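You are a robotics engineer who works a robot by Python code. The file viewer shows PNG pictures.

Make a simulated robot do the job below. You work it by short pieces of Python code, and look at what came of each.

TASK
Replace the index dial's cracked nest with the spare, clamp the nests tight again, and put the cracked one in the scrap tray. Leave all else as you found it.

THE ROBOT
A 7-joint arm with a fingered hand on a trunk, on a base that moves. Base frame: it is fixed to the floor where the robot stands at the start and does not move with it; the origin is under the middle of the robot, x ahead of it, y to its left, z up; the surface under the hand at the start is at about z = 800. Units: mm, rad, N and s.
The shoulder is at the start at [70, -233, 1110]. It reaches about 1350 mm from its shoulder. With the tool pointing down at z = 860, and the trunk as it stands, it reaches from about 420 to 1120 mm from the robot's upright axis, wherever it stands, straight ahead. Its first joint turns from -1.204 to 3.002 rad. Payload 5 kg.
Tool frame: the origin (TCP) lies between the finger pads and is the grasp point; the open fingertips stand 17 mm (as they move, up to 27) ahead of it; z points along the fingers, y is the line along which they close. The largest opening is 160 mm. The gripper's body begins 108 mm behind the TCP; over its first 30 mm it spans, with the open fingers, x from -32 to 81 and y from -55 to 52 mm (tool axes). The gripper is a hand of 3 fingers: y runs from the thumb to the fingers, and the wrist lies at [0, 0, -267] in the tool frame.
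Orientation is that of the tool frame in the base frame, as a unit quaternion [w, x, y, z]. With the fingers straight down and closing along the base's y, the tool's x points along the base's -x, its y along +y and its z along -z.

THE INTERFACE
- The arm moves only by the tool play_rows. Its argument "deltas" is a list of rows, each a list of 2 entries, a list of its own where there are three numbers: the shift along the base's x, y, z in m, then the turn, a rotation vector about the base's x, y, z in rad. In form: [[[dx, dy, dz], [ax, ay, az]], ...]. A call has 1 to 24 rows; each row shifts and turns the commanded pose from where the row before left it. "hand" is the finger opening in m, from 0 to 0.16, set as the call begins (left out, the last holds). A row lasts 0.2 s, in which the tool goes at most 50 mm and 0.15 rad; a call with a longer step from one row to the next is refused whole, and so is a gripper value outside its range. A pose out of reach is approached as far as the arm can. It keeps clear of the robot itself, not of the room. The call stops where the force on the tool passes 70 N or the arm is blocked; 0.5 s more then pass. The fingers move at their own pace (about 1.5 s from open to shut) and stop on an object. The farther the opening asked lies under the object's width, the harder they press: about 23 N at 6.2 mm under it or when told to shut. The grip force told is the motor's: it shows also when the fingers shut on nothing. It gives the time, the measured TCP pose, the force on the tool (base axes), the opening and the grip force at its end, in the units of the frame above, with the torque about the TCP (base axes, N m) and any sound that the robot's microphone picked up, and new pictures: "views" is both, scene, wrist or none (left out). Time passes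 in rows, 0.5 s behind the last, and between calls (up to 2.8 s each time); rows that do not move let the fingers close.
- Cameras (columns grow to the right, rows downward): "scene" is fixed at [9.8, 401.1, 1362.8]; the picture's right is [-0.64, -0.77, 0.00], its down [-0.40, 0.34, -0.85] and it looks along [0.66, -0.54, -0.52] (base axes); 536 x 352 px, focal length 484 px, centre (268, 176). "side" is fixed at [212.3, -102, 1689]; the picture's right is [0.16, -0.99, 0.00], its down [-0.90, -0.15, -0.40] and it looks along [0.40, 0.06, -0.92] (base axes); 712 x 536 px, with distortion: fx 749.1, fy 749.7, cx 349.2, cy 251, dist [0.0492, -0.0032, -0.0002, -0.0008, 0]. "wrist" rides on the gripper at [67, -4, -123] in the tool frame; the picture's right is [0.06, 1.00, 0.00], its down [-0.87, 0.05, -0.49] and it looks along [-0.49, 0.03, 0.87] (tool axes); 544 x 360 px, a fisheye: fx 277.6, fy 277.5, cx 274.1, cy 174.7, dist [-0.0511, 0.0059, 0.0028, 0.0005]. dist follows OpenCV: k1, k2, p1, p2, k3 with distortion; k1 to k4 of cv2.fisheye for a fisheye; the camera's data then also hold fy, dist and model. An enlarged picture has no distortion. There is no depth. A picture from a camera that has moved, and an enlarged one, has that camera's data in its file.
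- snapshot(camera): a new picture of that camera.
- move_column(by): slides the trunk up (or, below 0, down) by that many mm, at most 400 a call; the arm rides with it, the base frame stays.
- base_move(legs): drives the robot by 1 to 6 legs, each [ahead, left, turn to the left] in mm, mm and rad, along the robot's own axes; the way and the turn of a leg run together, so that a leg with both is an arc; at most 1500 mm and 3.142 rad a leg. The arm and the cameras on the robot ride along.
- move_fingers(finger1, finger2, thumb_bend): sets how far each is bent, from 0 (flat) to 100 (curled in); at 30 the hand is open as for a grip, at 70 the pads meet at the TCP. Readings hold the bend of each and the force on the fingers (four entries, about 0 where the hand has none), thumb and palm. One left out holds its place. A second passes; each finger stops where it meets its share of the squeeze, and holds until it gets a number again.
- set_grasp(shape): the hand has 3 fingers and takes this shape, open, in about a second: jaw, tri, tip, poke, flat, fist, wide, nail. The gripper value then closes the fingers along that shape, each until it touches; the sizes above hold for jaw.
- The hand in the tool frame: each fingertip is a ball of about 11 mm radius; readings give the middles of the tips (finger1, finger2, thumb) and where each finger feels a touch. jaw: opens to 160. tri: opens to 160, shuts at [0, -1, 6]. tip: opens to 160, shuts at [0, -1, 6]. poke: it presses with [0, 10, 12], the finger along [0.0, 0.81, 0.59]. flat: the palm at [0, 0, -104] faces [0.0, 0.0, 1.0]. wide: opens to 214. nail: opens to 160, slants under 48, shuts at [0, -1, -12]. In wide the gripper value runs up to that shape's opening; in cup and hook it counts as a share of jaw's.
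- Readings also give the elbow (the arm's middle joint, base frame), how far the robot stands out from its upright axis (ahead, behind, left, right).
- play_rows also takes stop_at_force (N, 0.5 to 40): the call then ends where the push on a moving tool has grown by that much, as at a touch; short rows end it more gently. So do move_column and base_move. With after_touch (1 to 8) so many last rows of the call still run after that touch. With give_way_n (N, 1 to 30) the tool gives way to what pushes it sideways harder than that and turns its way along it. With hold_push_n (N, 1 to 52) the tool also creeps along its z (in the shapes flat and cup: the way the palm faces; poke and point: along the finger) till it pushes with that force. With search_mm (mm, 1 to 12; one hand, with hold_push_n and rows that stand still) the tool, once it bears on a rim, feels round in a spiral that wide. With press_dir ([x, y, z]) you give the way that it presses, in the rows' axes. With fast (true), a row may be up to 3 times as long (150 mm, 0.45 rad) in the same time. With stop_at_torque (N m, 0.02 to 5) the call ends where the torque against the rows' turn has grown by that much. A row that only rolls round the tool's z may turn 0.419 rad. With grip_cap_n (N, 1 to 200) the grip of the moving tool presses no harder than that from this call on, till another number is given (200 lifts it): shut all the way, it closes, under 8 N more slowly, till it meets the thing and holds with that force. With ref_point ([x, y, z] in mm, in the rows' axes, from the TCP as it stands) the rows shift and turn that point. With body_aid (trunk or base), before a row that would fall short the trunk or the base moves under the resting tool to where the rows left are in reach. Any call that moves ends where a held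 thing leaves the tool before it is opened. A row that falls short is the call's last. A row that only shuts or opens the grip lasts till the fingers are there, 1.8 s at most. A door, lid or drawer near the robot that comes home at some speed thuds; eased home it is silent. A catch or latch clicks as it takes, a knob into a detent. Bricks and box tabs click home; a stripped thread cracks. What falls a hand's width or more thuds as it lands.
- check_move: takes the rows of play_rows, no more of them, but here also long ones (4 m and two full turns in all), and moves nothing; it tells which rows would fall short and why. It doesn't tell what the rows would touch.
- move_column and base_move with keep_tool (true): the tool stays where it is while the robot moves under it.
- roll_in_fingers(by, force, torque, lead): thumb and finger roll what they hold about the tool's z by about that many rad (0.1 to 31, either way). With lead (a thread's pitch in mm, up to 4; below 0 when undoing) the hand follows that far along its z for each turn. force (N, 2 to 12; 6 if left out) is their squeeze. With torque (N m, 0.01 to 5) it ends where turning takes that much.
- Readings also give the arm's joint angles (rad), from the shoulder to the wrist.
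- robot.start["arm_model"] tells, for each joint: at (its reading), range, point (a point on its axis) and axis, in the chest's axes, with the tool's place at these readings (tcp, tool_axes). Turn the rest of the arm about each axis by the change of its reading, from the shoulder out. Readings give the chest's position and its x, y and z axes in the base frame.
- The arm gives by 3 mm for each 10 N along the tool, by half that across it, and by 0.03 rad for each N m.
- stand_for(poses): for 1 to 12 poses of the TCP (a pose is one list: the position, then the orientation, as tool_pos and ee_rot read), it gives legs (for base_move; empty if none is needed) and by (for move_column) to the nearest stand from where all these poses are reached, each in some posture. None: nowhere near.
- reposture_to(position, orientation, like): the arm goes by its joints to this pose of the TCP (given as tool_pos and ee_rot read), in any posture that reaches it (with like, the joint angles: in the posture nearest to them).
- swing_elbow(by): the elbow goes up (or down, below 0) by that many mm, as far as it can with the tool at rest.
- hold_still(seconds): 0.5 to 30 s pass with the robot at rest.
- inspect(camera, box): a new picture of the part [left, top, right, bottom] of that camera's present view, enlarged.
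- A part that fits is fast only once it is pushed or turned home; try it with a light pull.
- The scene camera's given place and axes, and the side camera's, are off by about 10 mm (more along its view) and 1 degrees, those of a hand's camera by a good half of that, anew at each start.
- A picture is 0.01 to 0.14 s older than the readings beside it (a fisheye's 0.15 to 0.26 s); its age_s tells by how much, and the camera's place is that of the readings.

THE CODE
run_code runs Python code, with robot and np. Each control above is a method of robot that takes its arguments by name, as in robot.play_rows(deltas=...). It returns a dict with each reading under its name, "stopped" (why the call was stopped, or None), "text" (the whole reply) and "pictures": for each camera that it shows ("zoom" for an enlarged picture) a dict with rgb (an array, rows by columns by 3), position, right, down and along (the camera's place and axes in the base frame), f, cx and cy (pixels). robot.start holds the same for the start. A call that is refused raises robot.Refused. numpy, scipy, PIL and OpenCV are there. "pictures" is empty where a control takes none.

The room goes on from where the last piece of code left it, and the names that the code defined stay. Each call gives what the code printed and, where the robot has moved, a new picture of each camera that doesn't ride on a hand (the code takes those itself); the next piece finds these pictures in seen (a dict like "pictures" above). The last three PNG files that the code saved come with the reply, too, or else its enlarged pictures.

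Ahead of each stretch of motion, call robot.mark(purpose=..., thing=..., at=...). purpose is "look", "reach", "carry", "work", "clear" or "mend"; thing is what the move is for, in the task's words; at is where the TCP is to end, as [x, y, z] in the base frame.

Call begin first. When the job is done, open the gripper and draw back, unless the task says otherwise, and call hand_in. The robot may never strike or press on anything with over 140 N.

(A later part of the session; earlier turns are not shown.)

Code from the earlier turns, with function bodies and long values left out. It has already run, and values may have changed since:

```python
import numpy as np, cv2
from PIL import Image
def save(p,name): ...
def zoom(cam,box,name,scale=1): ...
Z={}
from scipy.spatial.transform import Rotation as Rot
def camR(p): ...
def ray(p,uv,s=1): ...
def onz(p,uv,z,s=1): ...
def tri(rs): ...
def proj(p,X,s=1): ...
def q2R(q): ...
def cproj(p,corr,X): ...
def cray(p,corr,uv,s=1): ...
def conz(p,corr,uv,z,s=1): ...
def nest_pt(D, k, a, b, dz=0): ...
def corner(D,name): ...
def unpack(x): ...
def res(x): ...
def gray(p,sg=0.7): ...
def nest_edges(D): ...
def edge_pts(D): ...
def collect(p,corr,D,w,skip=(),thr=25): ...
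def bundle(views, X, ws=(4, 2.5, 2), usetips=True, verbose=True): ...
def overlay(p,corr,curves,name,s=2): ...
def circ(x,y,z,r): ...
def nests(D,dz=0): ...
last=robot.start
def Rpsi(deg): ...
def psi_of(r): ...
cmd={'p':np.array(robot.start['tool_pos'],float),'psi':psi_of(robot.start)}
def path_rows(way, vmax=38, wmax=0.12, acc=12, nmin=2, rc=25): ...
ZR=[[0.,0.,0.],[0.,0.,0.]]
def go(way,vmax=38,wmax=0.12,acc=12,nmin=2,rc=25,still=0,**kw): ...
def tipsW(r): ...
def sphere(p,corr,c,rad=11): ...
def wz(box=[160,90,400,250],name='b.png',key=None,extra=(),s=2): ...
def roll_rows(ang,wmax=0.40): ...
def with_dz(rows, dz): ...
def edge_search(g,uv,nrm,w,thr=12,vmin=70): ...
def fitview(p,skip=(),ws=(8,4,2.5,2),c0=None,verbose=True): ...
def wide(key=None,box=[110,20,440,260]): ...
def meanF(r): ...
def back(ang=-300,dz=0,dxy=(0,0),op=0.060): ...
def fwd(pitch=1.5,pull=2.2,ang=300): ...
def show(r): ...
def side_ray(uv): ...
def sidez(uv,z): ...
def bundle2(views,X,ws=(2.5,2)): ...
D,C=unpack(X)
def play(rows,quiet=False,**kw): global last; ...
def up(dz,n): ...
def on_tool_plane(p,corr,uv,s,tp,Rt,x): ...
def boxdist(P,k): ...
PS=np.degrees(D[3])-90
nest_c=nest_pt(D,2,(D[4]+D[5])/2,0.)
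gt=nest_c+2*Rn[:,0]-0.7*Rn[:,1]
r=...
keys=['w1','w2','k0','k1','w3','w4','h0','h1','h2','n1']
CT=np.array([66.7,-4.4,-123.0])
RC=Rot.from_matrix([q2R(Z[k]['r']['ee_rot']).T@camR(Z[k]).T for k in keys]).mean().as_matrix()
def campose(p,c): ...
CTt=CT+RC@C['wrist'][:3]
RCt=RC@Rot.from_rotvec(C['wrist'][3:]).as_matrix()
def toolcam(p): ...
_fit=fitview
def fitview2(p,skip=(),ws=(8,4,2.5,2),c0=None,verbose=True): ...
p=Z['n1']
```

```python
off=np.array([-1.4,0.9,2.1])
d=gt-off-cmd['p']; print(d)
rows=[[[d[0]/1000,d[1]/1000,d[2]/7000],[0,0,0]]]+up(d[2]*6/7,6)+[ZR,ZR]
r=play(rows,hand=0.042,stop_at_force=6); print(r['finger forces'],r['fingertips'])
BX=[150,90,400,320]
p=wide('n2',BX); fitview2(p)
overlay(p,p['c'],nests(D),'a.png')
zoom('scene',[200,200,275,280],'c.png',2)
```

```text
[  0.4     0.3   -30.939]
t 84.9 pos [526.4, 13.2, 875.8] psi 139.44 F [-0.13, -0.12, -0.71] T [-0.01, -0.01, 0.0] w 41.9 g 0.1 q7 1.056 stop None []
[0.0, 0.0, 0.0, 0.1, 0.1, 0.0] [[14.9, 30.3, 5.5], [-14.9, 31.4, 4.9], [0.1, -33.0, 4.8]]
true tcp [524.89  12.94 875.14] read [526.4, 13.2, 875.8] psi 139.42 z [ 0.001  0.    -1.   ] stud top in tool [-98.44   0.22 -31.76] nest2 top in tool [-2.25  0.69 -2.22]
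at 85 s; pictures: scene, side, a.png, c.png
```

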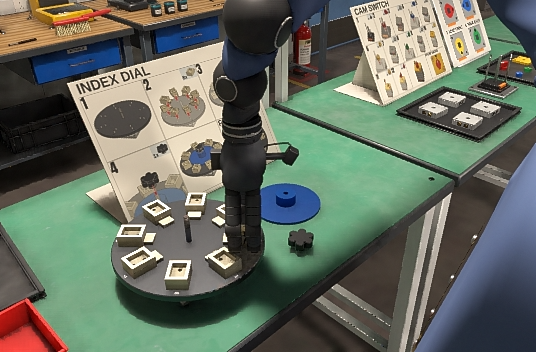

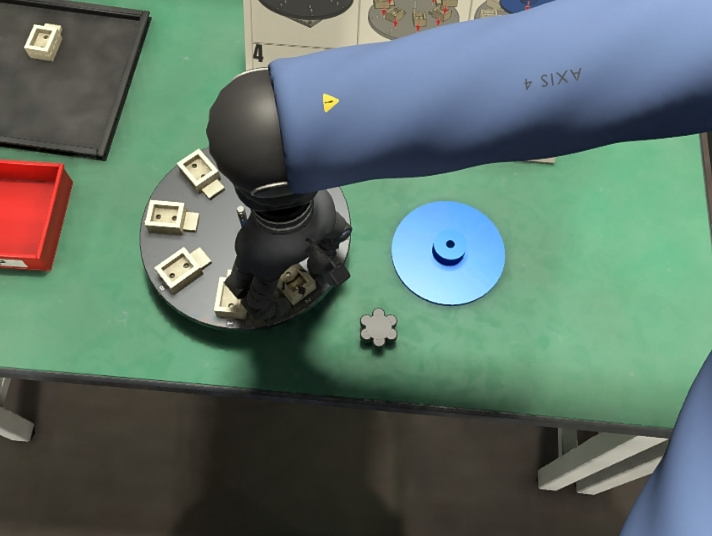

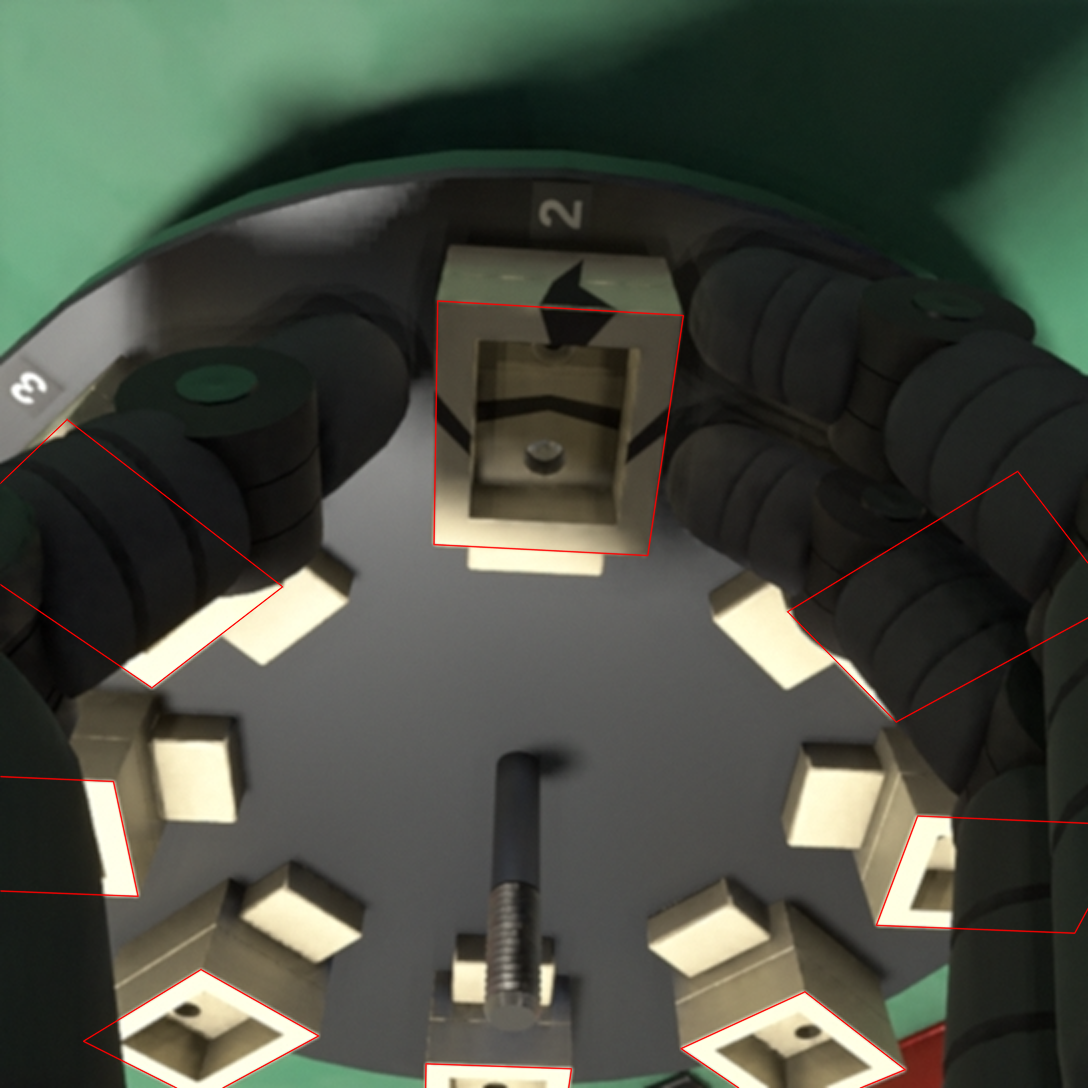

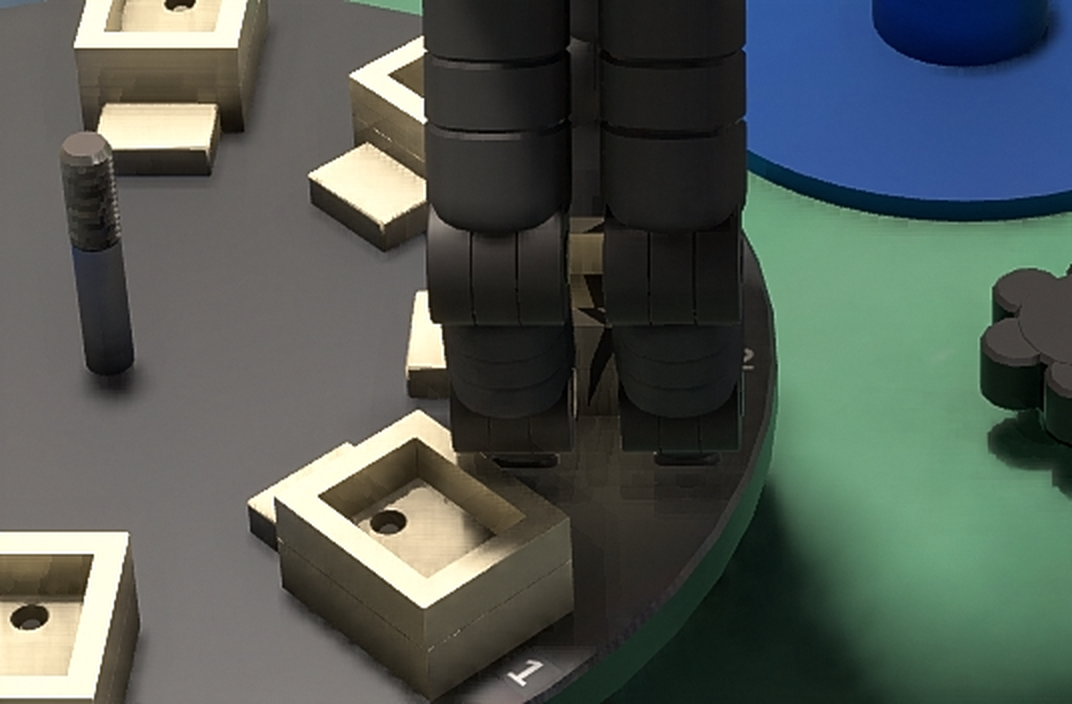

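```python
r=play([ZR]*6,hand=0.0,grip_cap_n=16); print(r['finger forces'],r['fingertips'],r.get('touch'))
p=wide('n3',BX); fitview2(p); nest_cmd=cmd['p'].copy()
robot.mark(purpose='carry',thing='cracked nest',at=[575,425,828])
r=play(up(25,5),stop_at_force=12); print(r['finger forces'])
p=wide('n4',BX); fitview2(p,skip=(2,))
overlay(p,p['c'],nests(D),'a.png')
zoom('scene',[200,200,275,280],'c.png',2)
```

```text
t 87.1 pos [526.4, 13.4, 875.7] psi 139.44 F [-0.41, 0.4, 0.07] T [-0.02, 0.03, -0.01] w 31.5 g 15.9 q7 1.056 stop None []
[6.2, 7.2, 0.0, 0.1, 12.9, 0.0] [[15.4, 26.6, 6.4], [-15.6, 26.1, 5.5], [-0.7, -24.5, 4.0]] [[15.6, 18.2, 5.8], [-14.8, 17.8, 6.0], [0.0, -15.9, 3.9]]
true tcp [524.69  12.87 875.21] read [526.4, 13.4, 875.7] psi 139.38 z [ 0.003  0.002 -1.   ] stud top in tool [-98.69   0.19 -31.46] nest2 top in tool [-2.44  0.59 -2.14]
t 88.5 pos [524.5, 12.7, 900.9] psi 139.29 F [0.2, 0.9, -0.2] T [0.02, -0.02, 0.02] w 31.5 g 16.8 q7 1.049 stop None []
[6.2, 7.1, 0.0, 0.1, 13.5, 0.0]
true tcp [524.07  12.88 899.4 ] read [524.5, 12.7, 900.9] psi 139.34 z [ 0.003  0.001 -1.   ] stud top in tool [-99.01  -0.2   -7.29] nest2 top in tool [-2.76  0.15 22.04]
at 89 s; pictures: scene, side, a.png, c.png
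```

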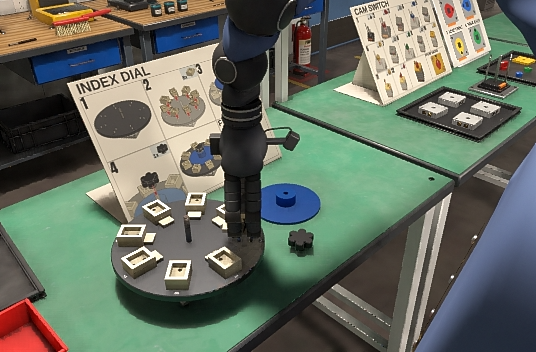

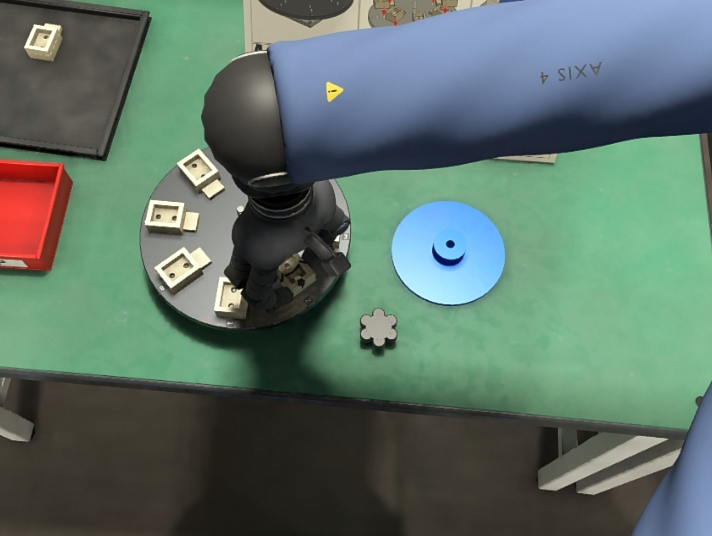

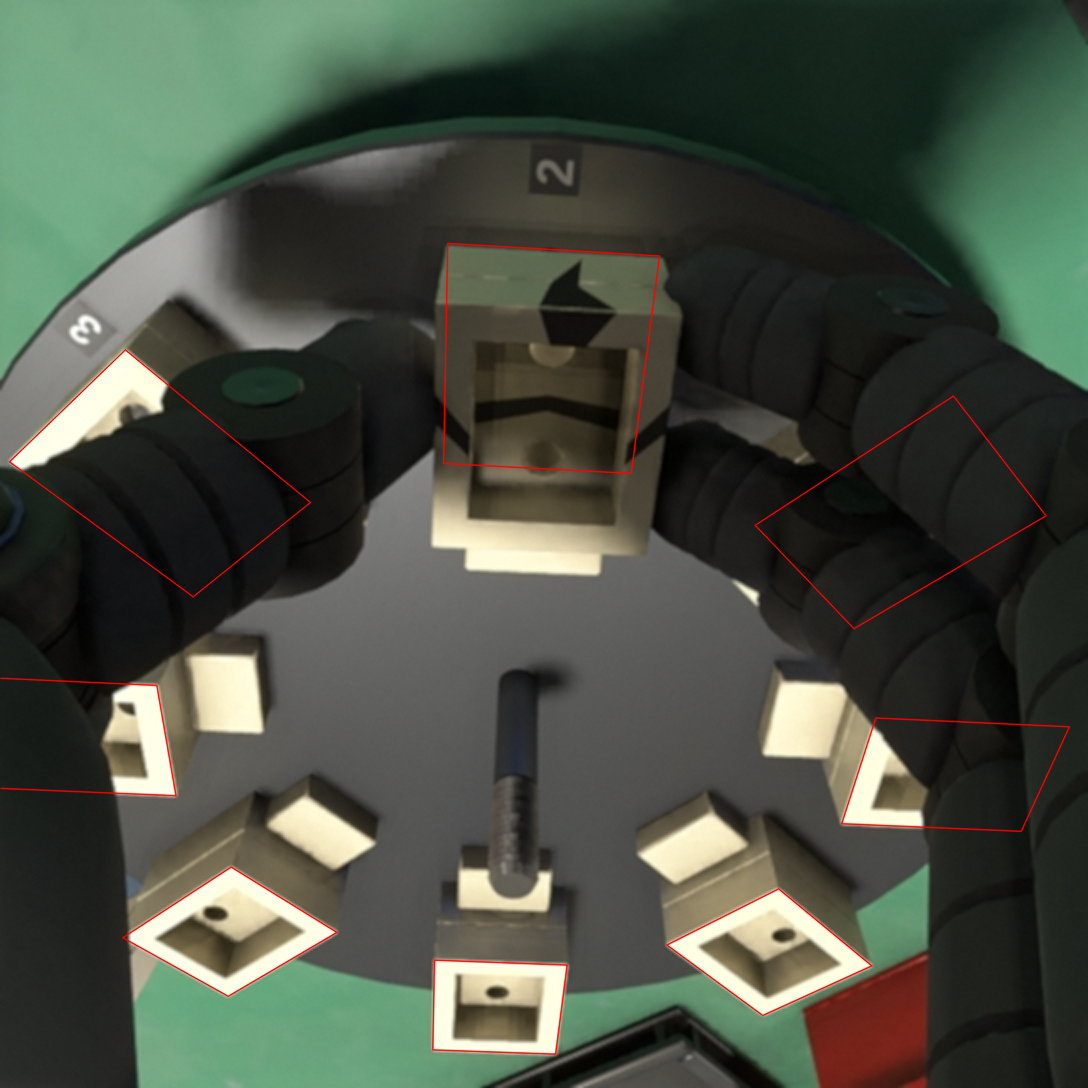

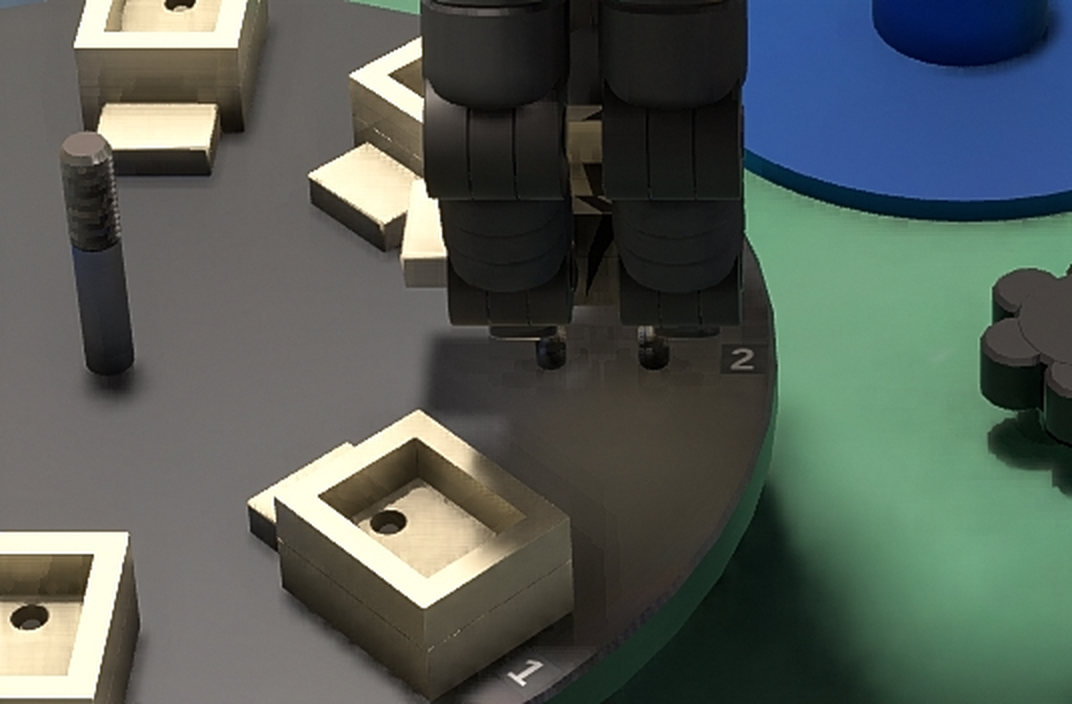

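```python
c=cmd['p']
way=[(c[0],c[1]+10,945,PS),(565,400,940,98),(573,420,885,95)]
rows=path_rows(way,36,0.12,9,2,22); print(len(rows),robot.check_move(deltas=rows)['text'])
r=go(way,vmax=36,acc=9,rc=22,still=2)
w=robot.snapshot(camera='wrist')['pictures']['wrist']; Image.fromarray(w['rgb']).resize((1088,720),Image.LANCZOS).save('c.png')
p=wide('t0',[90,0,460,360]); Image.fromarray(p['rgb']).resize((1088,1088),Image.LANCZOS).save('b.png')
Z['pins']=zoom('side',[255,245,335,315],'a.png',1.2)
```

```text
18 every row is in reach
fingertips at the last pose, as now bent (base frame): [[555.0, 445.0, 880.0], [585.0, 448.0, 880.0], [574.0, 396.0, 882.0]]
t 93.4 pos [572.5, 420.2, 886.5] psi 95.16 F [0.06, -0.19, -0.44] T [0.02, -0.02, -0.04] w 31.5 g 16.0 q7 1.754 stop None []
at 93 s; pictures: scene, side, c.png, b.png, a.png
```

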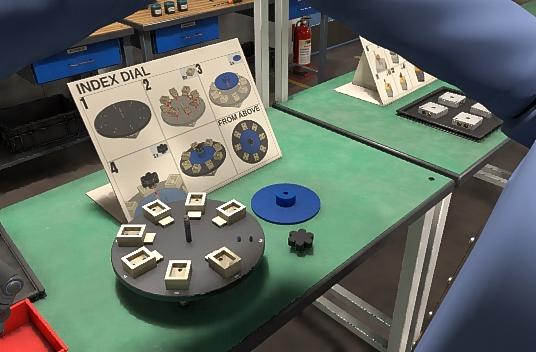

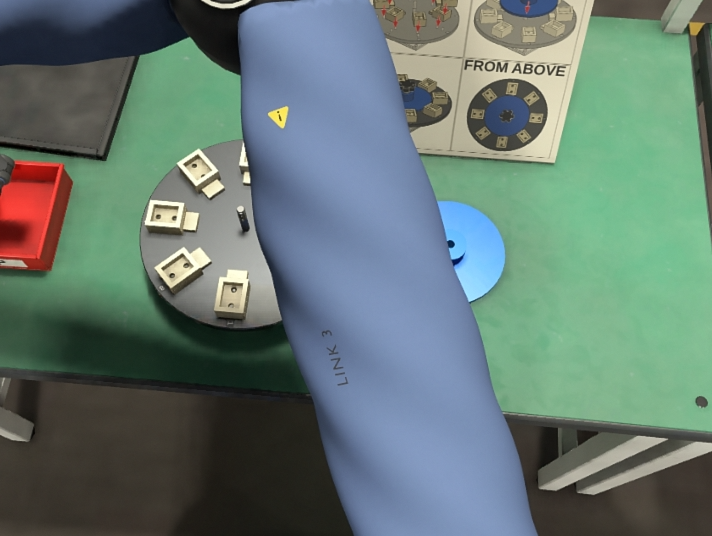

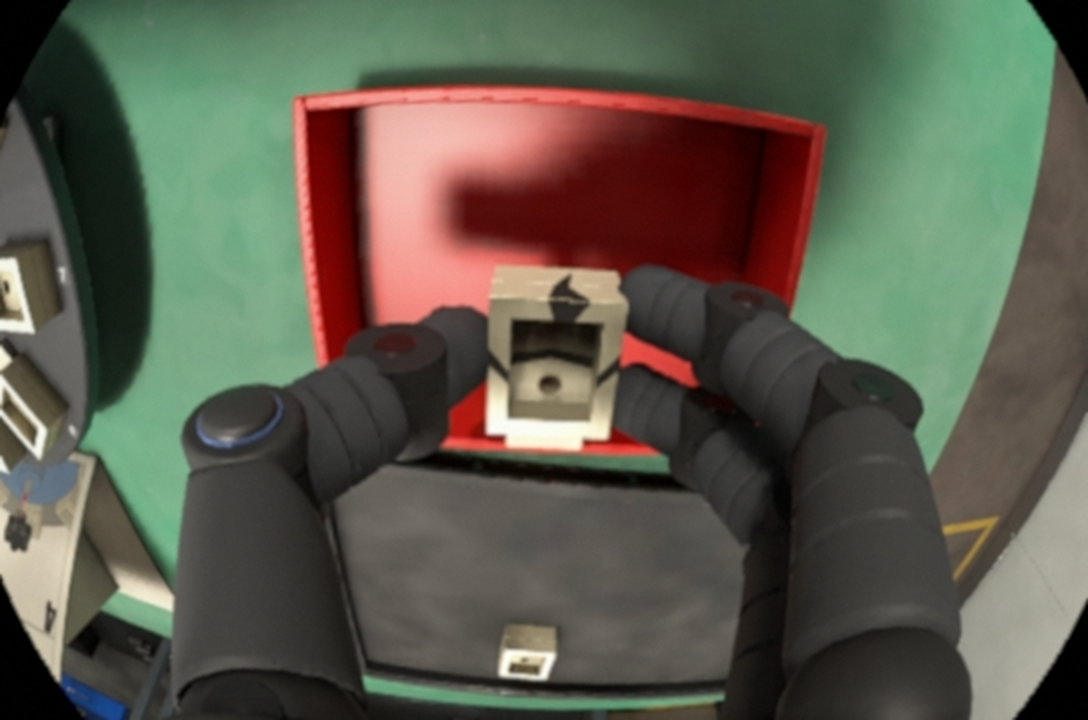

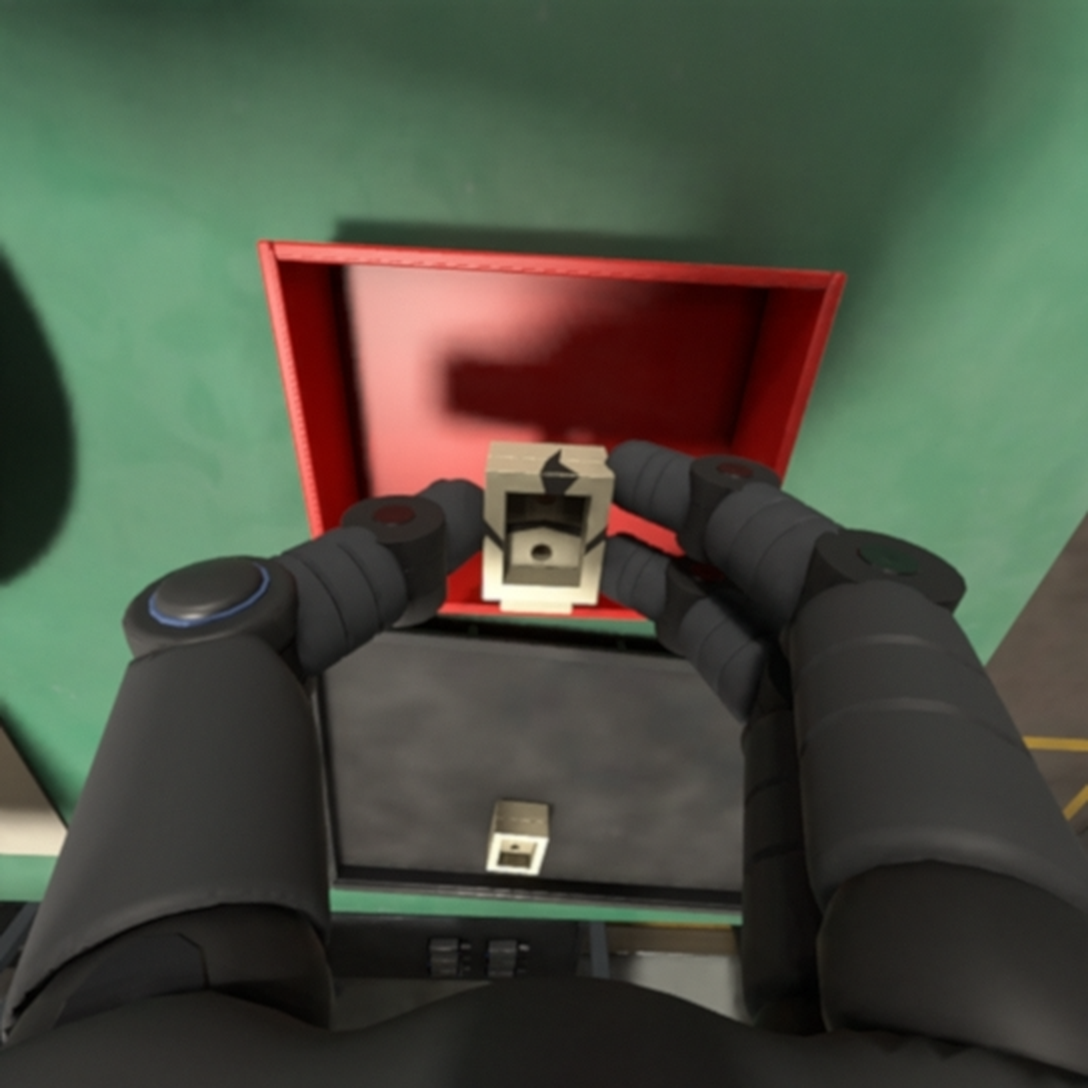

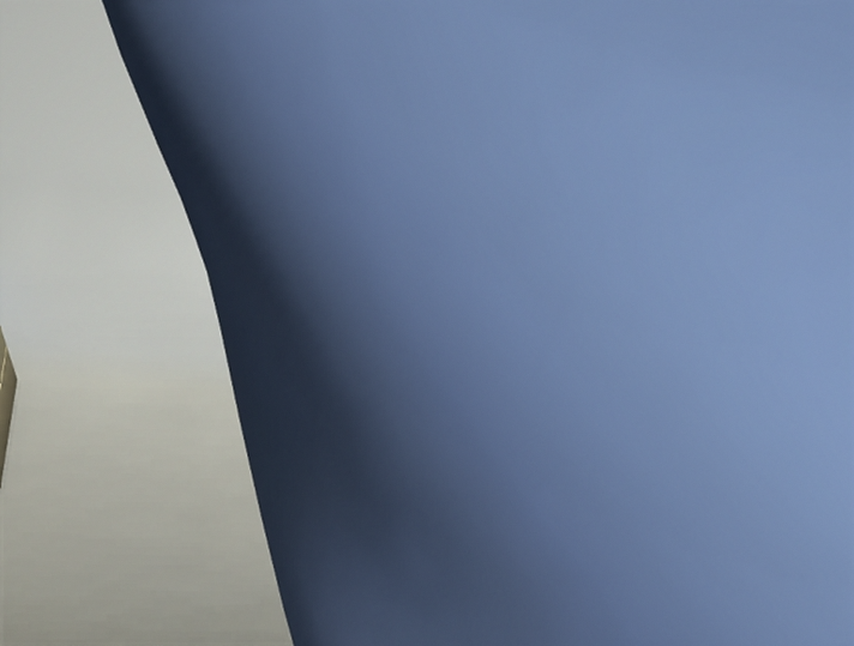

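```python
p=Z['t0']
for uv in [(260,240),(846,272),(470,614)]: print(conz(p,C['wrist'],uv,844.5,2))
for a,b in [((487,871),(553,269)),((540,875),(341,237)),((494,830),(461,489)),((549,836),(245,455))]:
    print(tri([cray(p,C['wrist'],a,2),cray(Z['sp'],C['side'],b,1.5)]))
Z['pins']=zoom('scene',[215,215,275,265],'a.png',2)
r=go([(573,421,829,95)],vmax=25,acc=8)
r=play(up(-4,2)+up(-9,6),stop_at_force=3); print(cmd)
p=wz(extra=[])
```

```text
[512.2   328.924 844.5  ]
[494.895 499.357 844.5  ]
[639.521 400.217 844.5  ]
(array([868.058, 428.878, 826.76 ]), [np.float64(0.04154576097136418), np.float64(0.041545760971397575)])
(array([870.262, 464.291, 825.103]), [np.float64(0.6204540680849626), np.float64(0.6204540680849499)])
(array([826.848, 429.542, 824.436]), [np.float64(1.0127461303467138), np.float64(1.012746130346889)])
(array([828.507, 464.493, 823.794]), [np.float64(0.44019352939324125), np.float64(0.44019352939302653)])
t 94.9 pos [572.8, 421.8, 829.4] psi 95.16 F [0.0, 0.5, -0.4] T [0.02, 0.03, 0.0] w 31.5 g 15.8 q7 1.775 stop None []
t 96.8 pos [570.5, 421.6, 822.8] psi 95.16 F [0.3, -0.9, 0.9] T [0.02, -0.02, -0.04] w 31.9 g 15.5 q7 1.777 stop stopped in row 7: the force on the tool changed by as much as was asked; the commanded pose now lies on the row's line, as far along as the tool got []
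{'p': array([573. , 421. , 822.4]), 'psi': np.float64(95.0)}
at 97 s; pictures: scene, side, a.png, b.png
```

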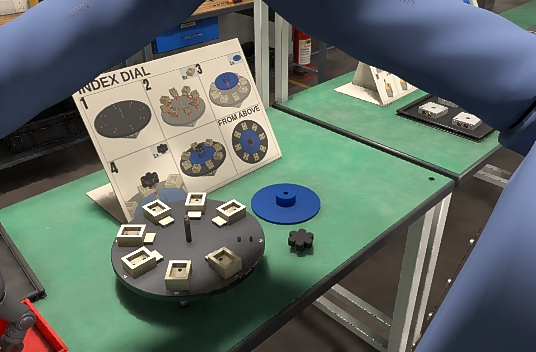

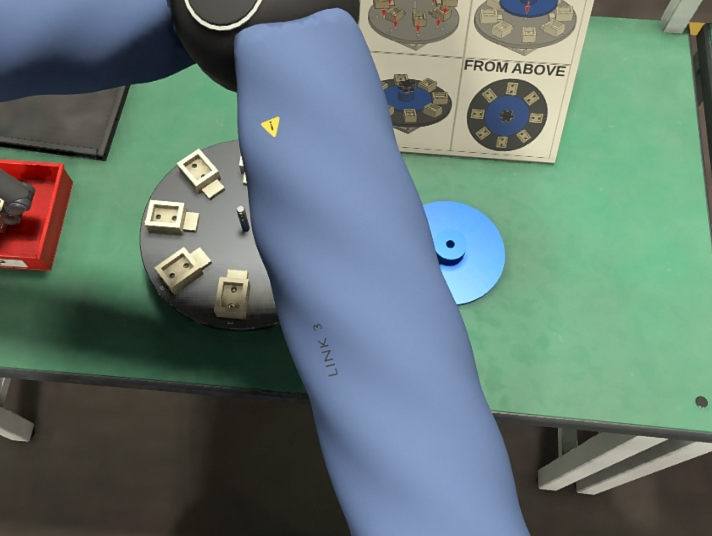

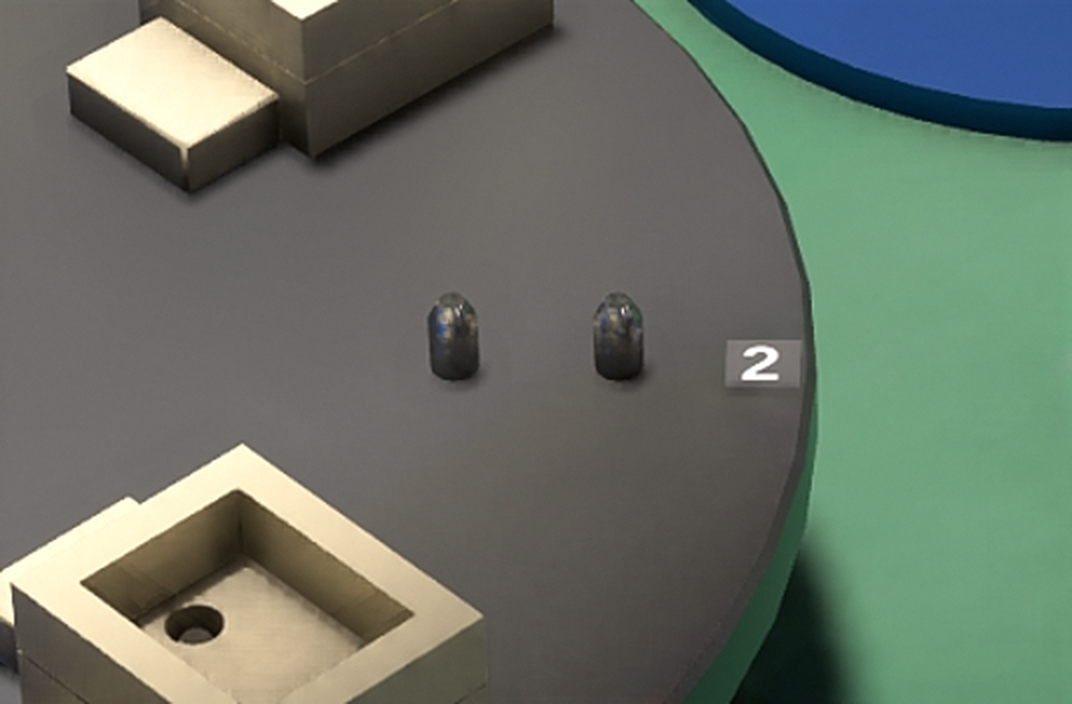

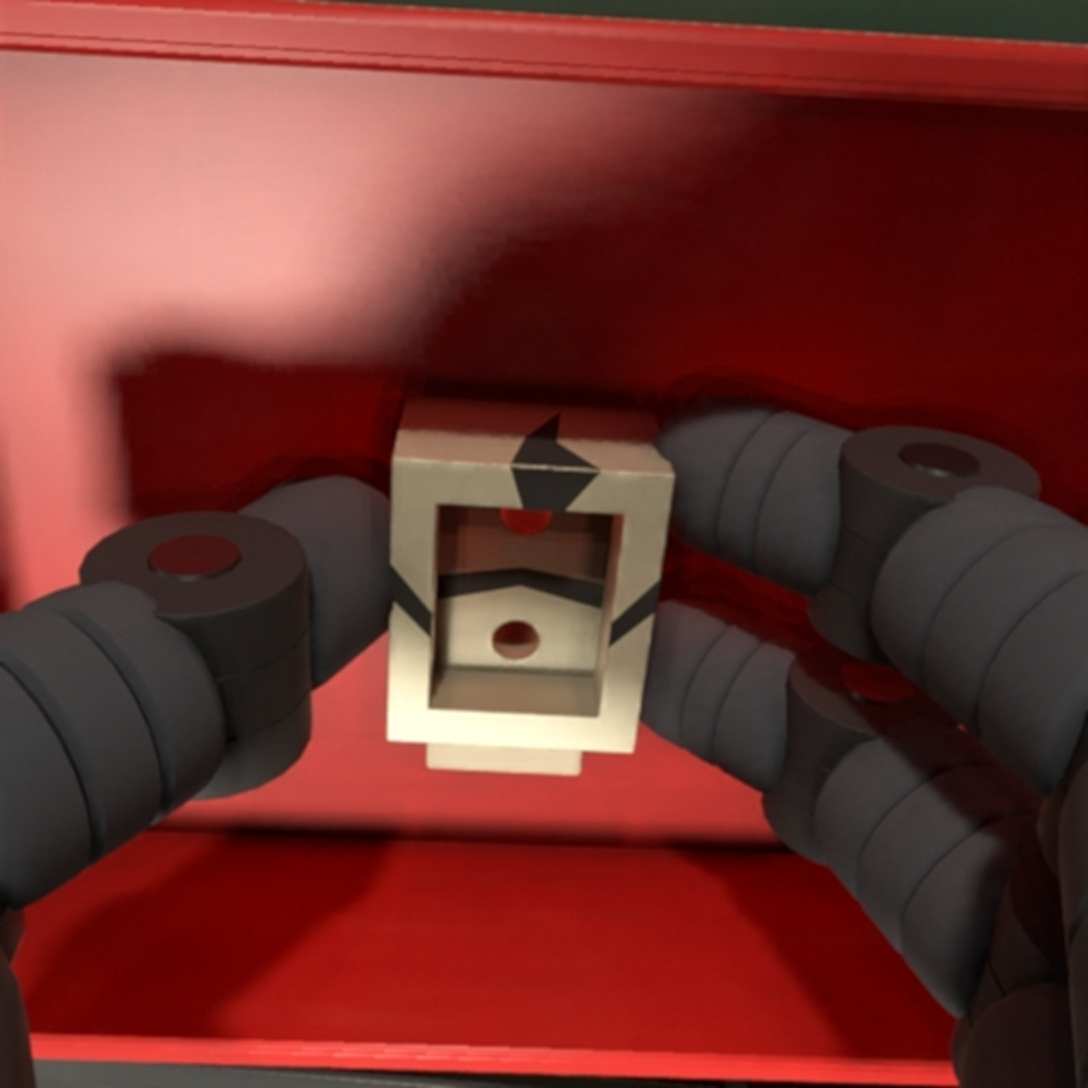

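```python
robot.mark(purpose='clear',thing='cracked nest',at=[573,421,885])
r=play([ZR],hand=0.048)
robot.mark(purpose='reach',thing='spare nest',at=[846.4,446.8,823])
way=[(573,421,892,95),(835,445,890,89.6),(847.5,446.3,856,89.4)]
rows=path_rows(way,36,0.12,9,2,20); print(len(rows),robot.check_move(deltas=rows)['text'])
r=go(way,vmax=36,acc=9,rc=20,still=3)
BN=[200,90,350,230]
p=wide('sp1',BN); Image.fromarray(p['rgb']).resize((1088,1088),Image.LANCZOS).save('b.png')
zoom('side',[0,150,110,280],'a.png')
```

```text
t 98.3 pos [570.4, 421.8, 823.0] psi 95.16 F [0.11, -0.22, 0.8] T [0.06, -0.02, -0.01] w 50.0 g 0.0 q7 1.777 stop None []
15 would fall short: row 9, 10, 11, 12, 14 (row 9: joint 2, 5 at its end (1 is at the shoulder); short by 34.0 mm and 0.017 rad; no clear posture reaches the last pose from here; it does with the base 71.0 mm ahead and 71.0 to the left; it does with the tool turned by [0.262, 0.0, 0.0] rad about the base axes; with body_aid the robot looks for a place from which the rows are in reach)
fingertips at the last pose, as now bent (base frame): [[832.0, 481.0, 849.0], [862.0, 484.0, 849.0], [846.0, 411.0, 850.0]]
t 100.7 pos [700.9, 432.2, 890.0] psi 92.29 F [-0.1, -0.3, 0.4] T [0.02, 0.01, -0.01] w 49.0 g 0.1 q7 1.393 stop None []
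at 101 s; pictures: scene, side, b.png, a.png
```

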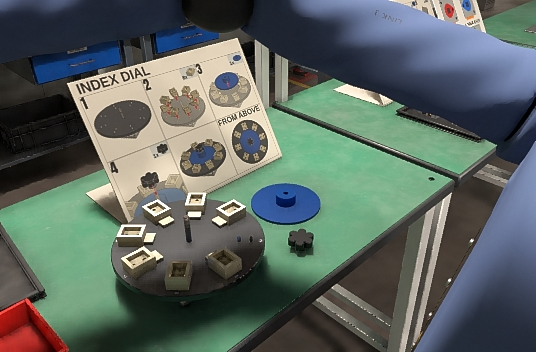

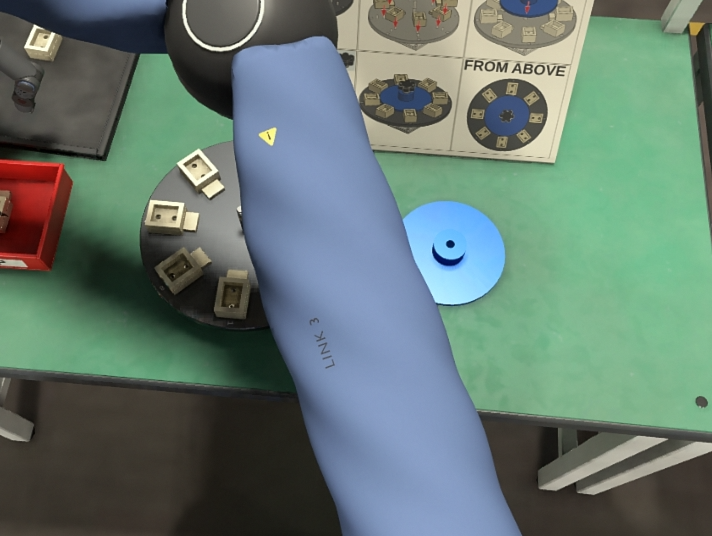

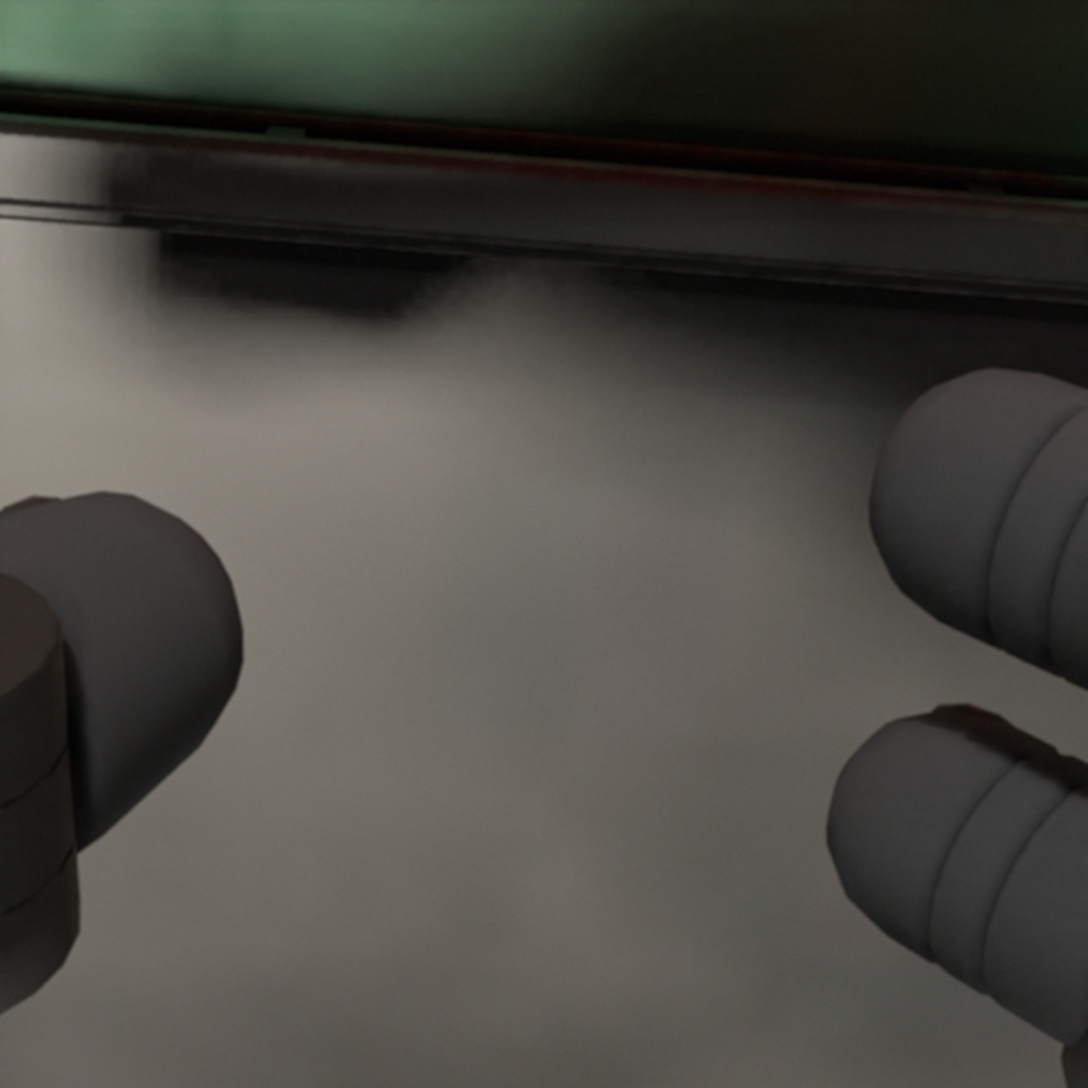

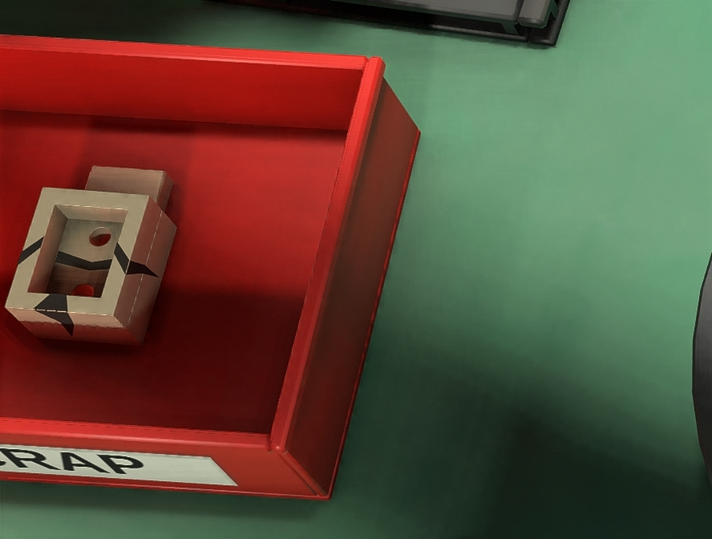

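```python
print(last['text'])
def pose(p,psi):
    q=Rot.from_matrix(Rpsi(psi)).as_quat(); return [float(a) for a in p]+[float(q[3]),float(q[0]),float(q[1]),float(q[2])]
ps=[pose((846.4,446.8,822),89.4),pose((846.4,446.8,900),89.4),pose((525,13,875),PS),pose((624,-164,825),200),pose((499,-94,825),335),pose((589,88,916),65),pose((589,88,925),5)]
r=robot.stand_for(poses=ps); print(r['text'])
r=robot.stand_for(poses=ps[:2]); print(r['text'])
# own arm model
AM=robot.start['arm_model']; q0=np.array(AM['at']); PT=np.array(AM['point']); AX=np.array(AM['axis']); AX=AX/np.linalg.norm(AX,axis=1)[:,None]; RG=np.array(AM['range'])
def fk(q):
    R=np.eye(3); t=np.zeros(3); pts=[]
    for i in range(7):
        pts.append(R@PT[i]+t)
        Ri=Rot.from_rotvec(AX[i]*(q[i]-q0[i])).as_matrix(); t=t+R@(PT[i]-Ri@PT[i]); R=R@Ri
    return R@np.array(AM['tcp'])+t, R@np.array(AM['tool_axes']).T, np.array(pts)
a,b,c=fk(last['joint angles']); print(a@np.array(last['chest axes'])+last['chest position'])
def margin(p,psi,base,qi):
    Rb=Rot.from_euler('z',base[2]).as_matrix(); pl=Rb.T@(np.array(p)-np.array([base[0]+3,base[1]-3,base[3]])); Rl=Rb.T@Rpsi(psi)
    from scipy.optimize import minimize
    def con(x):
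        a,b,_=fk(x[:7]); return np.r_[(a-pl)/300,Rot.from_matrix(b@Rl.T).as_rotvec()]
    s=minimize(lambda x:-x[7],np.r_[qi,0],constraints=[{'type':'eq','fun':con},{'type':'ineq','fun':lambda x:np.r_[x[:7]-RG[:,0]-x[7],RG[:,1]-x[:7]-x[7]]}],method='SLSQP')
    return s.x[7].round(2),s.x[:7].round(2),s.success
qi=np.array(last['joint angles'])
for base in [(0,0,0,1110),(0,150,0,1110),(0,200,0,1110),(0,250,0,1110),(0,0,0.25,1110),(0,0,0.35,1110),(40,120,0.15,1110),(50,150,0.1,1110)]:
    print(base,[margin(p,s,base,np.r_[qi[:6],q7])[0] for p,s,q7 in [((846,447,823),89.4,1.5),((846,447,900),89.4,1.5),((525,13,875),PS,1),((624,-164,825),200,-.4),((499,-94,825),335,-2.4),((589,88,916),65,2.2),((589,88,925),5,-2.8)]])
```

```text
t: 100.7
tool_pos: [700.9, 432.2, 890.0]
ee_rot: [0.001, -0.02, 1.0, 0.004]
ft_force: [-0.1, -0.3, 0.4]
ft_torque: [0.02, 0.01, -0.01]
width: 49.0
grip_force: 0.1
shape: jaw
bend: [58.0, 58.0, 58.0]
finger forces: [0.1, 0.0, 0.0, 0.0, 0.0, 0.0]
fingertips: [[14.9, 34.0, 6.3], [-14.7, 35.3, 5.6], [0.2, -36.4, 6.2]]
joint angles: [1.913, -0.405, -1.745, 1.03, -1.456, 0.424, 1.393]
elbow: [546.0, 20.1, 1269.5]
out of reach, approached as far as the arm can: row 9 (row 9: joint 2, 5 at its end (1 is at the shoulder); short by 35.0 mm and 0.017 rad)
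joints allow a turn about the tool's z of: [1.571, -4.363]
trunk travel left (down, up): [-498.0, 442.0]
robot x, y, heading: [2.1, 2.2, -0.004]
stands out: [754.0, 280.0, 512.0, 323.0]
chest position: [3.6, 0.9, 1107.7]
chest axes: [[1.0, 0.0, -0.0042], [0.0, 1.0, -0.0007], [0.0042, 0.0007, 1.0]]
legs: [[0.0, 300.0, 0.0]]
by: 100.0
legs: [[150.0, 75.0, 0.0]]
by: 0.0
[695.868 435.802 891.598]
(0, 0, 0, 1110) [np.float64(-0.25), np.float64(-0.24), np.float64(0.25), np.float64(0.34), np.float64(0.1), np.float64(0.47), np.float64(0.19)]
(0, 150, 0, 1110) [np.float64(0.13), np.float64(0.11), np.float64(0.13), np.float64(0.28), np.float64(0.05), np.float64(0.33), np.float64(-0.01)]
(0, 200, 0, 1110) [np.float64(0.22), np.float64(0.21), np.float64(0.12), np.float64(0.24), np.float64(0.06), np.float64(0.3), np.float64(-0.09)]
(0, 250, 0, 1110) [np.float64(0.3), np.float64(0.29), np.float64(0.11), np.float64(0.2), np.float64(-0.0), np.float64(0.28), np.float64(-0.17)]
(0, 0, 0.25, 1110) [np.float64(0.12), np.float64(0.1), np.float64(0.12), np.float64(0.22), np.float64(-0.03), np.float64(0.34), np.float64(0.19)]
(0, 0, 0.35, 1110) [np.float64(0.27), np.float64(0.25), np.float64(0.06), np.float64(0.17), np.float64(-0.08), np.float64(0.28), np.float64(0.19)]
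(40, 120, 0.15, 1110) [np.float64(0.29), np.float64(0.28), np.float64(-0.02), np.float64(0.18), np.float64(-0.11), np.float64(0.19), np.float64(0.09)]
(50, 150, 0.1, 1110) [np.float64(0.29), np.float64(0.29), np.float64(-0.03), np.float64(0.19), np.float64(-0.1), np.float64(0.17), np.float64(0.06)]
at 101 s; pictures: scene, side
```

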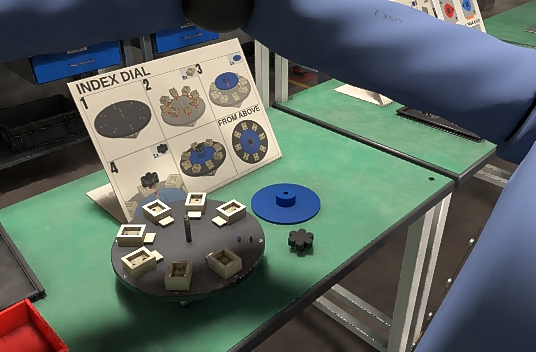

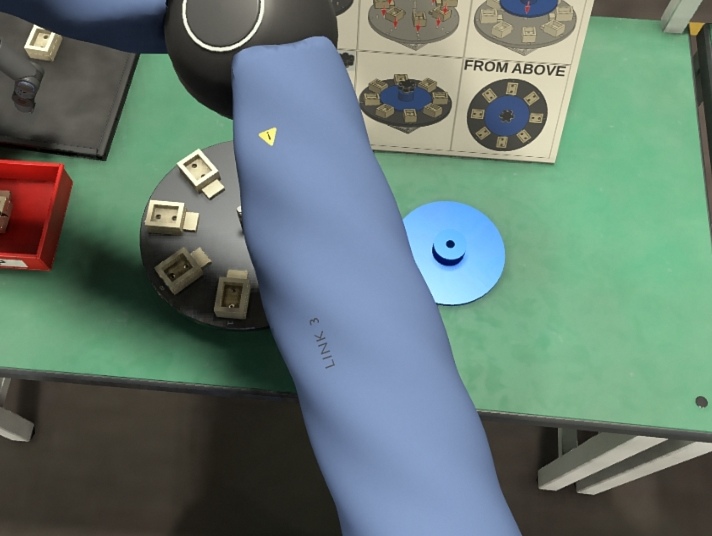

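```python
T=[((846,447,823),89.4,1.5),((846,447,900),89.4,1.5),((525,13,875),PS,1),((525,13,940),PS,1),((624,-164,825),200,-.4),((499,-94,825),275,-1.4),((499,-94,930),275,-1.4),((589,88,950),245,-1),((589,88,916),65,2.2),((589,88,925),335,-2.3)]
qa=np.array([2.2,0.2,-1.9,2.04,-1.1,0.45])
for base in [(0,130,0,1110),(0,160,0,1110),(-30,180,0,1110),(-50,200,0,1110),(0,100,0.1,1110),(-40,160,0.08,1110),(0,160,0,1210),(0,200,-0.08,1110)]:
    out=[margin(p,s,base,np.r_[qa,q7]) for p,s,q7 in T]
    print(base,[float(o[0]) for o in out]); print('    ',out[0][1],out[2][1],out[3][1],out[5][1],out[6][1])
```

```text
(0, 130, 0, 1110) [0.08, 0.06, 0.14, 0.16, 0.29, 0.05, 0.07, 0.35, 0.34, 0.34]
     [ 1.82 -0.32 -1.94  0.85 -1.38  0.48  1.18] [ 2.04  0.64 -1.82  2.37 -1.32  0.29  0.86] [ 2.19  0.64 -1.83  2.35 -1.3   0.43  0.84] [ 1.93  0.89 -1.81  2.46 -1.42  0.18 -1.67] [ 2.2   0.88 -1.85  2.44 -1.4   0.42 -1.68]
(0, 160, 0, 1110) [0.15, 0.13, 0.13, 0.15, 0.27, 0.05, 0.07, 0.33, 0.32, 0.32]
     [ 1.85 -0.25 -1.98  0.97 -1.32  0.5   1.24] [ 2.05  0.7  -1.84  2.38 -1.34  0.29  0.81] [ 2.2   0.7  -1.86  2.36 -1.32  0.43  0.79] [ 1.97  0.95 -1.86  2.46 -1.41  0.18 -1.74] [ 2.26  0.93 -1.93  2.44 -1.4   0.42 -1.75]
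(-30, 180, 0, 1110) [0.14, 0.13, 0.19, 0.21, 0.26, 0.12, 0.14, 0.38, 0.37, 0.33]
     [ 1.84 -0.26 -2.02  0.89 -1.32  0.54  1.17] [ 2.13  0.72 -1.96  2.32 -1.28  0.3   0.71] [ 2.28  0.71 -1.99  2.3  -1.26  0.43  0.7 ] [ 2.08  0.95 -2.02  2.39 -1.34  0.18 -1.84] [ 2.36  0.92 -2.1   2.37 -1.32  0.41 -1.85]
(-50, 200, 0, 1110) [0.15, 0.13, 0.23, 0.25, 0.25, 0.17, 0.19, 0.39, 0.39, 0.27]
     [ 1.84 -0.25 -2.06  0.85 -1.31  0.56  1.12] [ 2.18  0.73 -2.05  2.28 -1.24  0.31  0.64] [ 2.33  0.71 -2.09  2.27 -1.22  0.44  0.63] [ 2.16  0.95 -2.13  2.34 -1.29  0.19 -1.91] [ 2.44  0.91 -2.23  2.32 -1.28  0.41 -1.92]
(0, 100, 0.1, 1110) [0.16, 0.14, 0.11, 0.13, 0.26, 0.0, 0.02, 0.32, 0.31, 0.32]
     [ 1.85 -0.25 -2.03  0.91 -1.31  0.54  1.27] [ 2.03  0.69 -1.79  2.4  -1.36  0.29  0.95] [ 2.17  0.7  -1.81  2.38 -1.34  0.43  0.93] [ 2.48  0.66 -2.56  2.51 -0.85  0.17 -1.57] [ 2.33  0.91 -1.99  2.49 -1.32  0.43 -1.58]
(-40, 160, 0.08, 1110) [0.2, 0.18, 0.18, 0.2, 0.24, 0.1, 0.12, 0.37, 0.36, 0.35]
     [ 1.86 -0.2  -2.1   0.91 -1.27  0.59  1.22] [ 2.14  0.77 -1.98  2.34 -1.29  0.3   0.75] [ 2.3   0.75 -2.02  2.32 -1.27  0.43  0.74] [ 2.09  1.01 -2.03  2.41 -1.36  0.18 -1.79] [ 2.4   0.97 -2.13  2.39 -1.35  0.41 -1.8 ]
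(0, 160, 0, 1210) [0.15, 0.15, 0.14, 0.13, 0.31, 0.09, 0.05, 0.31, 0.31, 0.31]
     [ 1.7  -0.25 -1.94  0.93 -1.31  0.34  1.21] [ 1.86  0.69 -1.87  2.37 -1.33  0.08  0.8 ] [ 1.98  0.7  -1.84  2.39 -1.34  0.22  0.81] [ 1.75  0.94 -1.89  2.42 -1.38 -0.05 -1.77] [ 1.98  0.95 -1.86  2.46 -1.41  0.19 -1.74]
(0, 200, -0.08, 1110) [0.12, 0.11, 0.16, 0.18, 0.28, 0.1, 0.12, 0.35, 0.34, 0.33]
     [ 1.84 -0.28 -1.94  0.98 -1.34  0.47  1.19] [ 2.08  0.69 -1.88  2.35 -1.31  0.29  0.7 ] [ 2.23  0.69 -1.9   2.33 -1.29  0.43  0.69] [ 2.03  0.92 -1.94  2.41 -1.36  0.18 -1.85] [ 2.31  0.9  -2.02  2.39 -1.35  0.41 -1.87]
at 101 s; pictures: none, as the robot has not moved
```

```python
robot.mark(purpose='reach',thing='spare nest',at=[846.4,446.8,823])
r=robot.base_move(legs=[[-30,180,0]],keep_tool=True); last=r; print(r['text'])
print(q2R(r['ee_rot'])[:,2],psi_of(r))
print(robot.check_move(deltas=[ZR])['text'])
```

```text
t: 104.9
tool_pos: [702.9, 430.7, 891.1]
ee_rot: [0.001, -0.02, 1.0, 0.005]
ft_force: [-0.3, -1.0, -0.5]
ft_torque: [-0.01, -0.01, 0.0]
width: 49.0
grip_force: 0.0
shape: jaw
bend: [58.0, 58.0, 58.0]
finger forces: [0.0, 0.0, 0.0, 0.0, 0.0, 0.0]
fingertips: [[14.9, 34.0, 6.3], [-14.7, 35.3, 5.6], [0.2, -36.4, 6.2]]
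joint angles: [1.89, -0.058, -1.709, 1.419, -1.456, 0.332, 1.433]
elbow: [571.2, 18.7, 1278.4]
trunk travel left (down, up): [-499.0, 441.0]
robot x, y, heading: [-30.8, 178.8, -0.002]
stands out: [782.0, 280.0, 332.0, 307.0]
chest position: [-23.7, 180.2, 1108.3]
chest axes: [[1.0, -0.0003, -0.0051], [0.0003, 1.0, 0.0004], [0.0051, -0.0005, 1.0]]
[ 0.002  0.01  -1.   ] 92.29215292181077
every row is in reach
fingertips at the last pose, as now bent (base frame): [[685.0, 465.0, 884.0], [715.0, 468.0, 885.0], [703.0, 396.0, 885.0]]
at 105 s; pictures: scene, side
```

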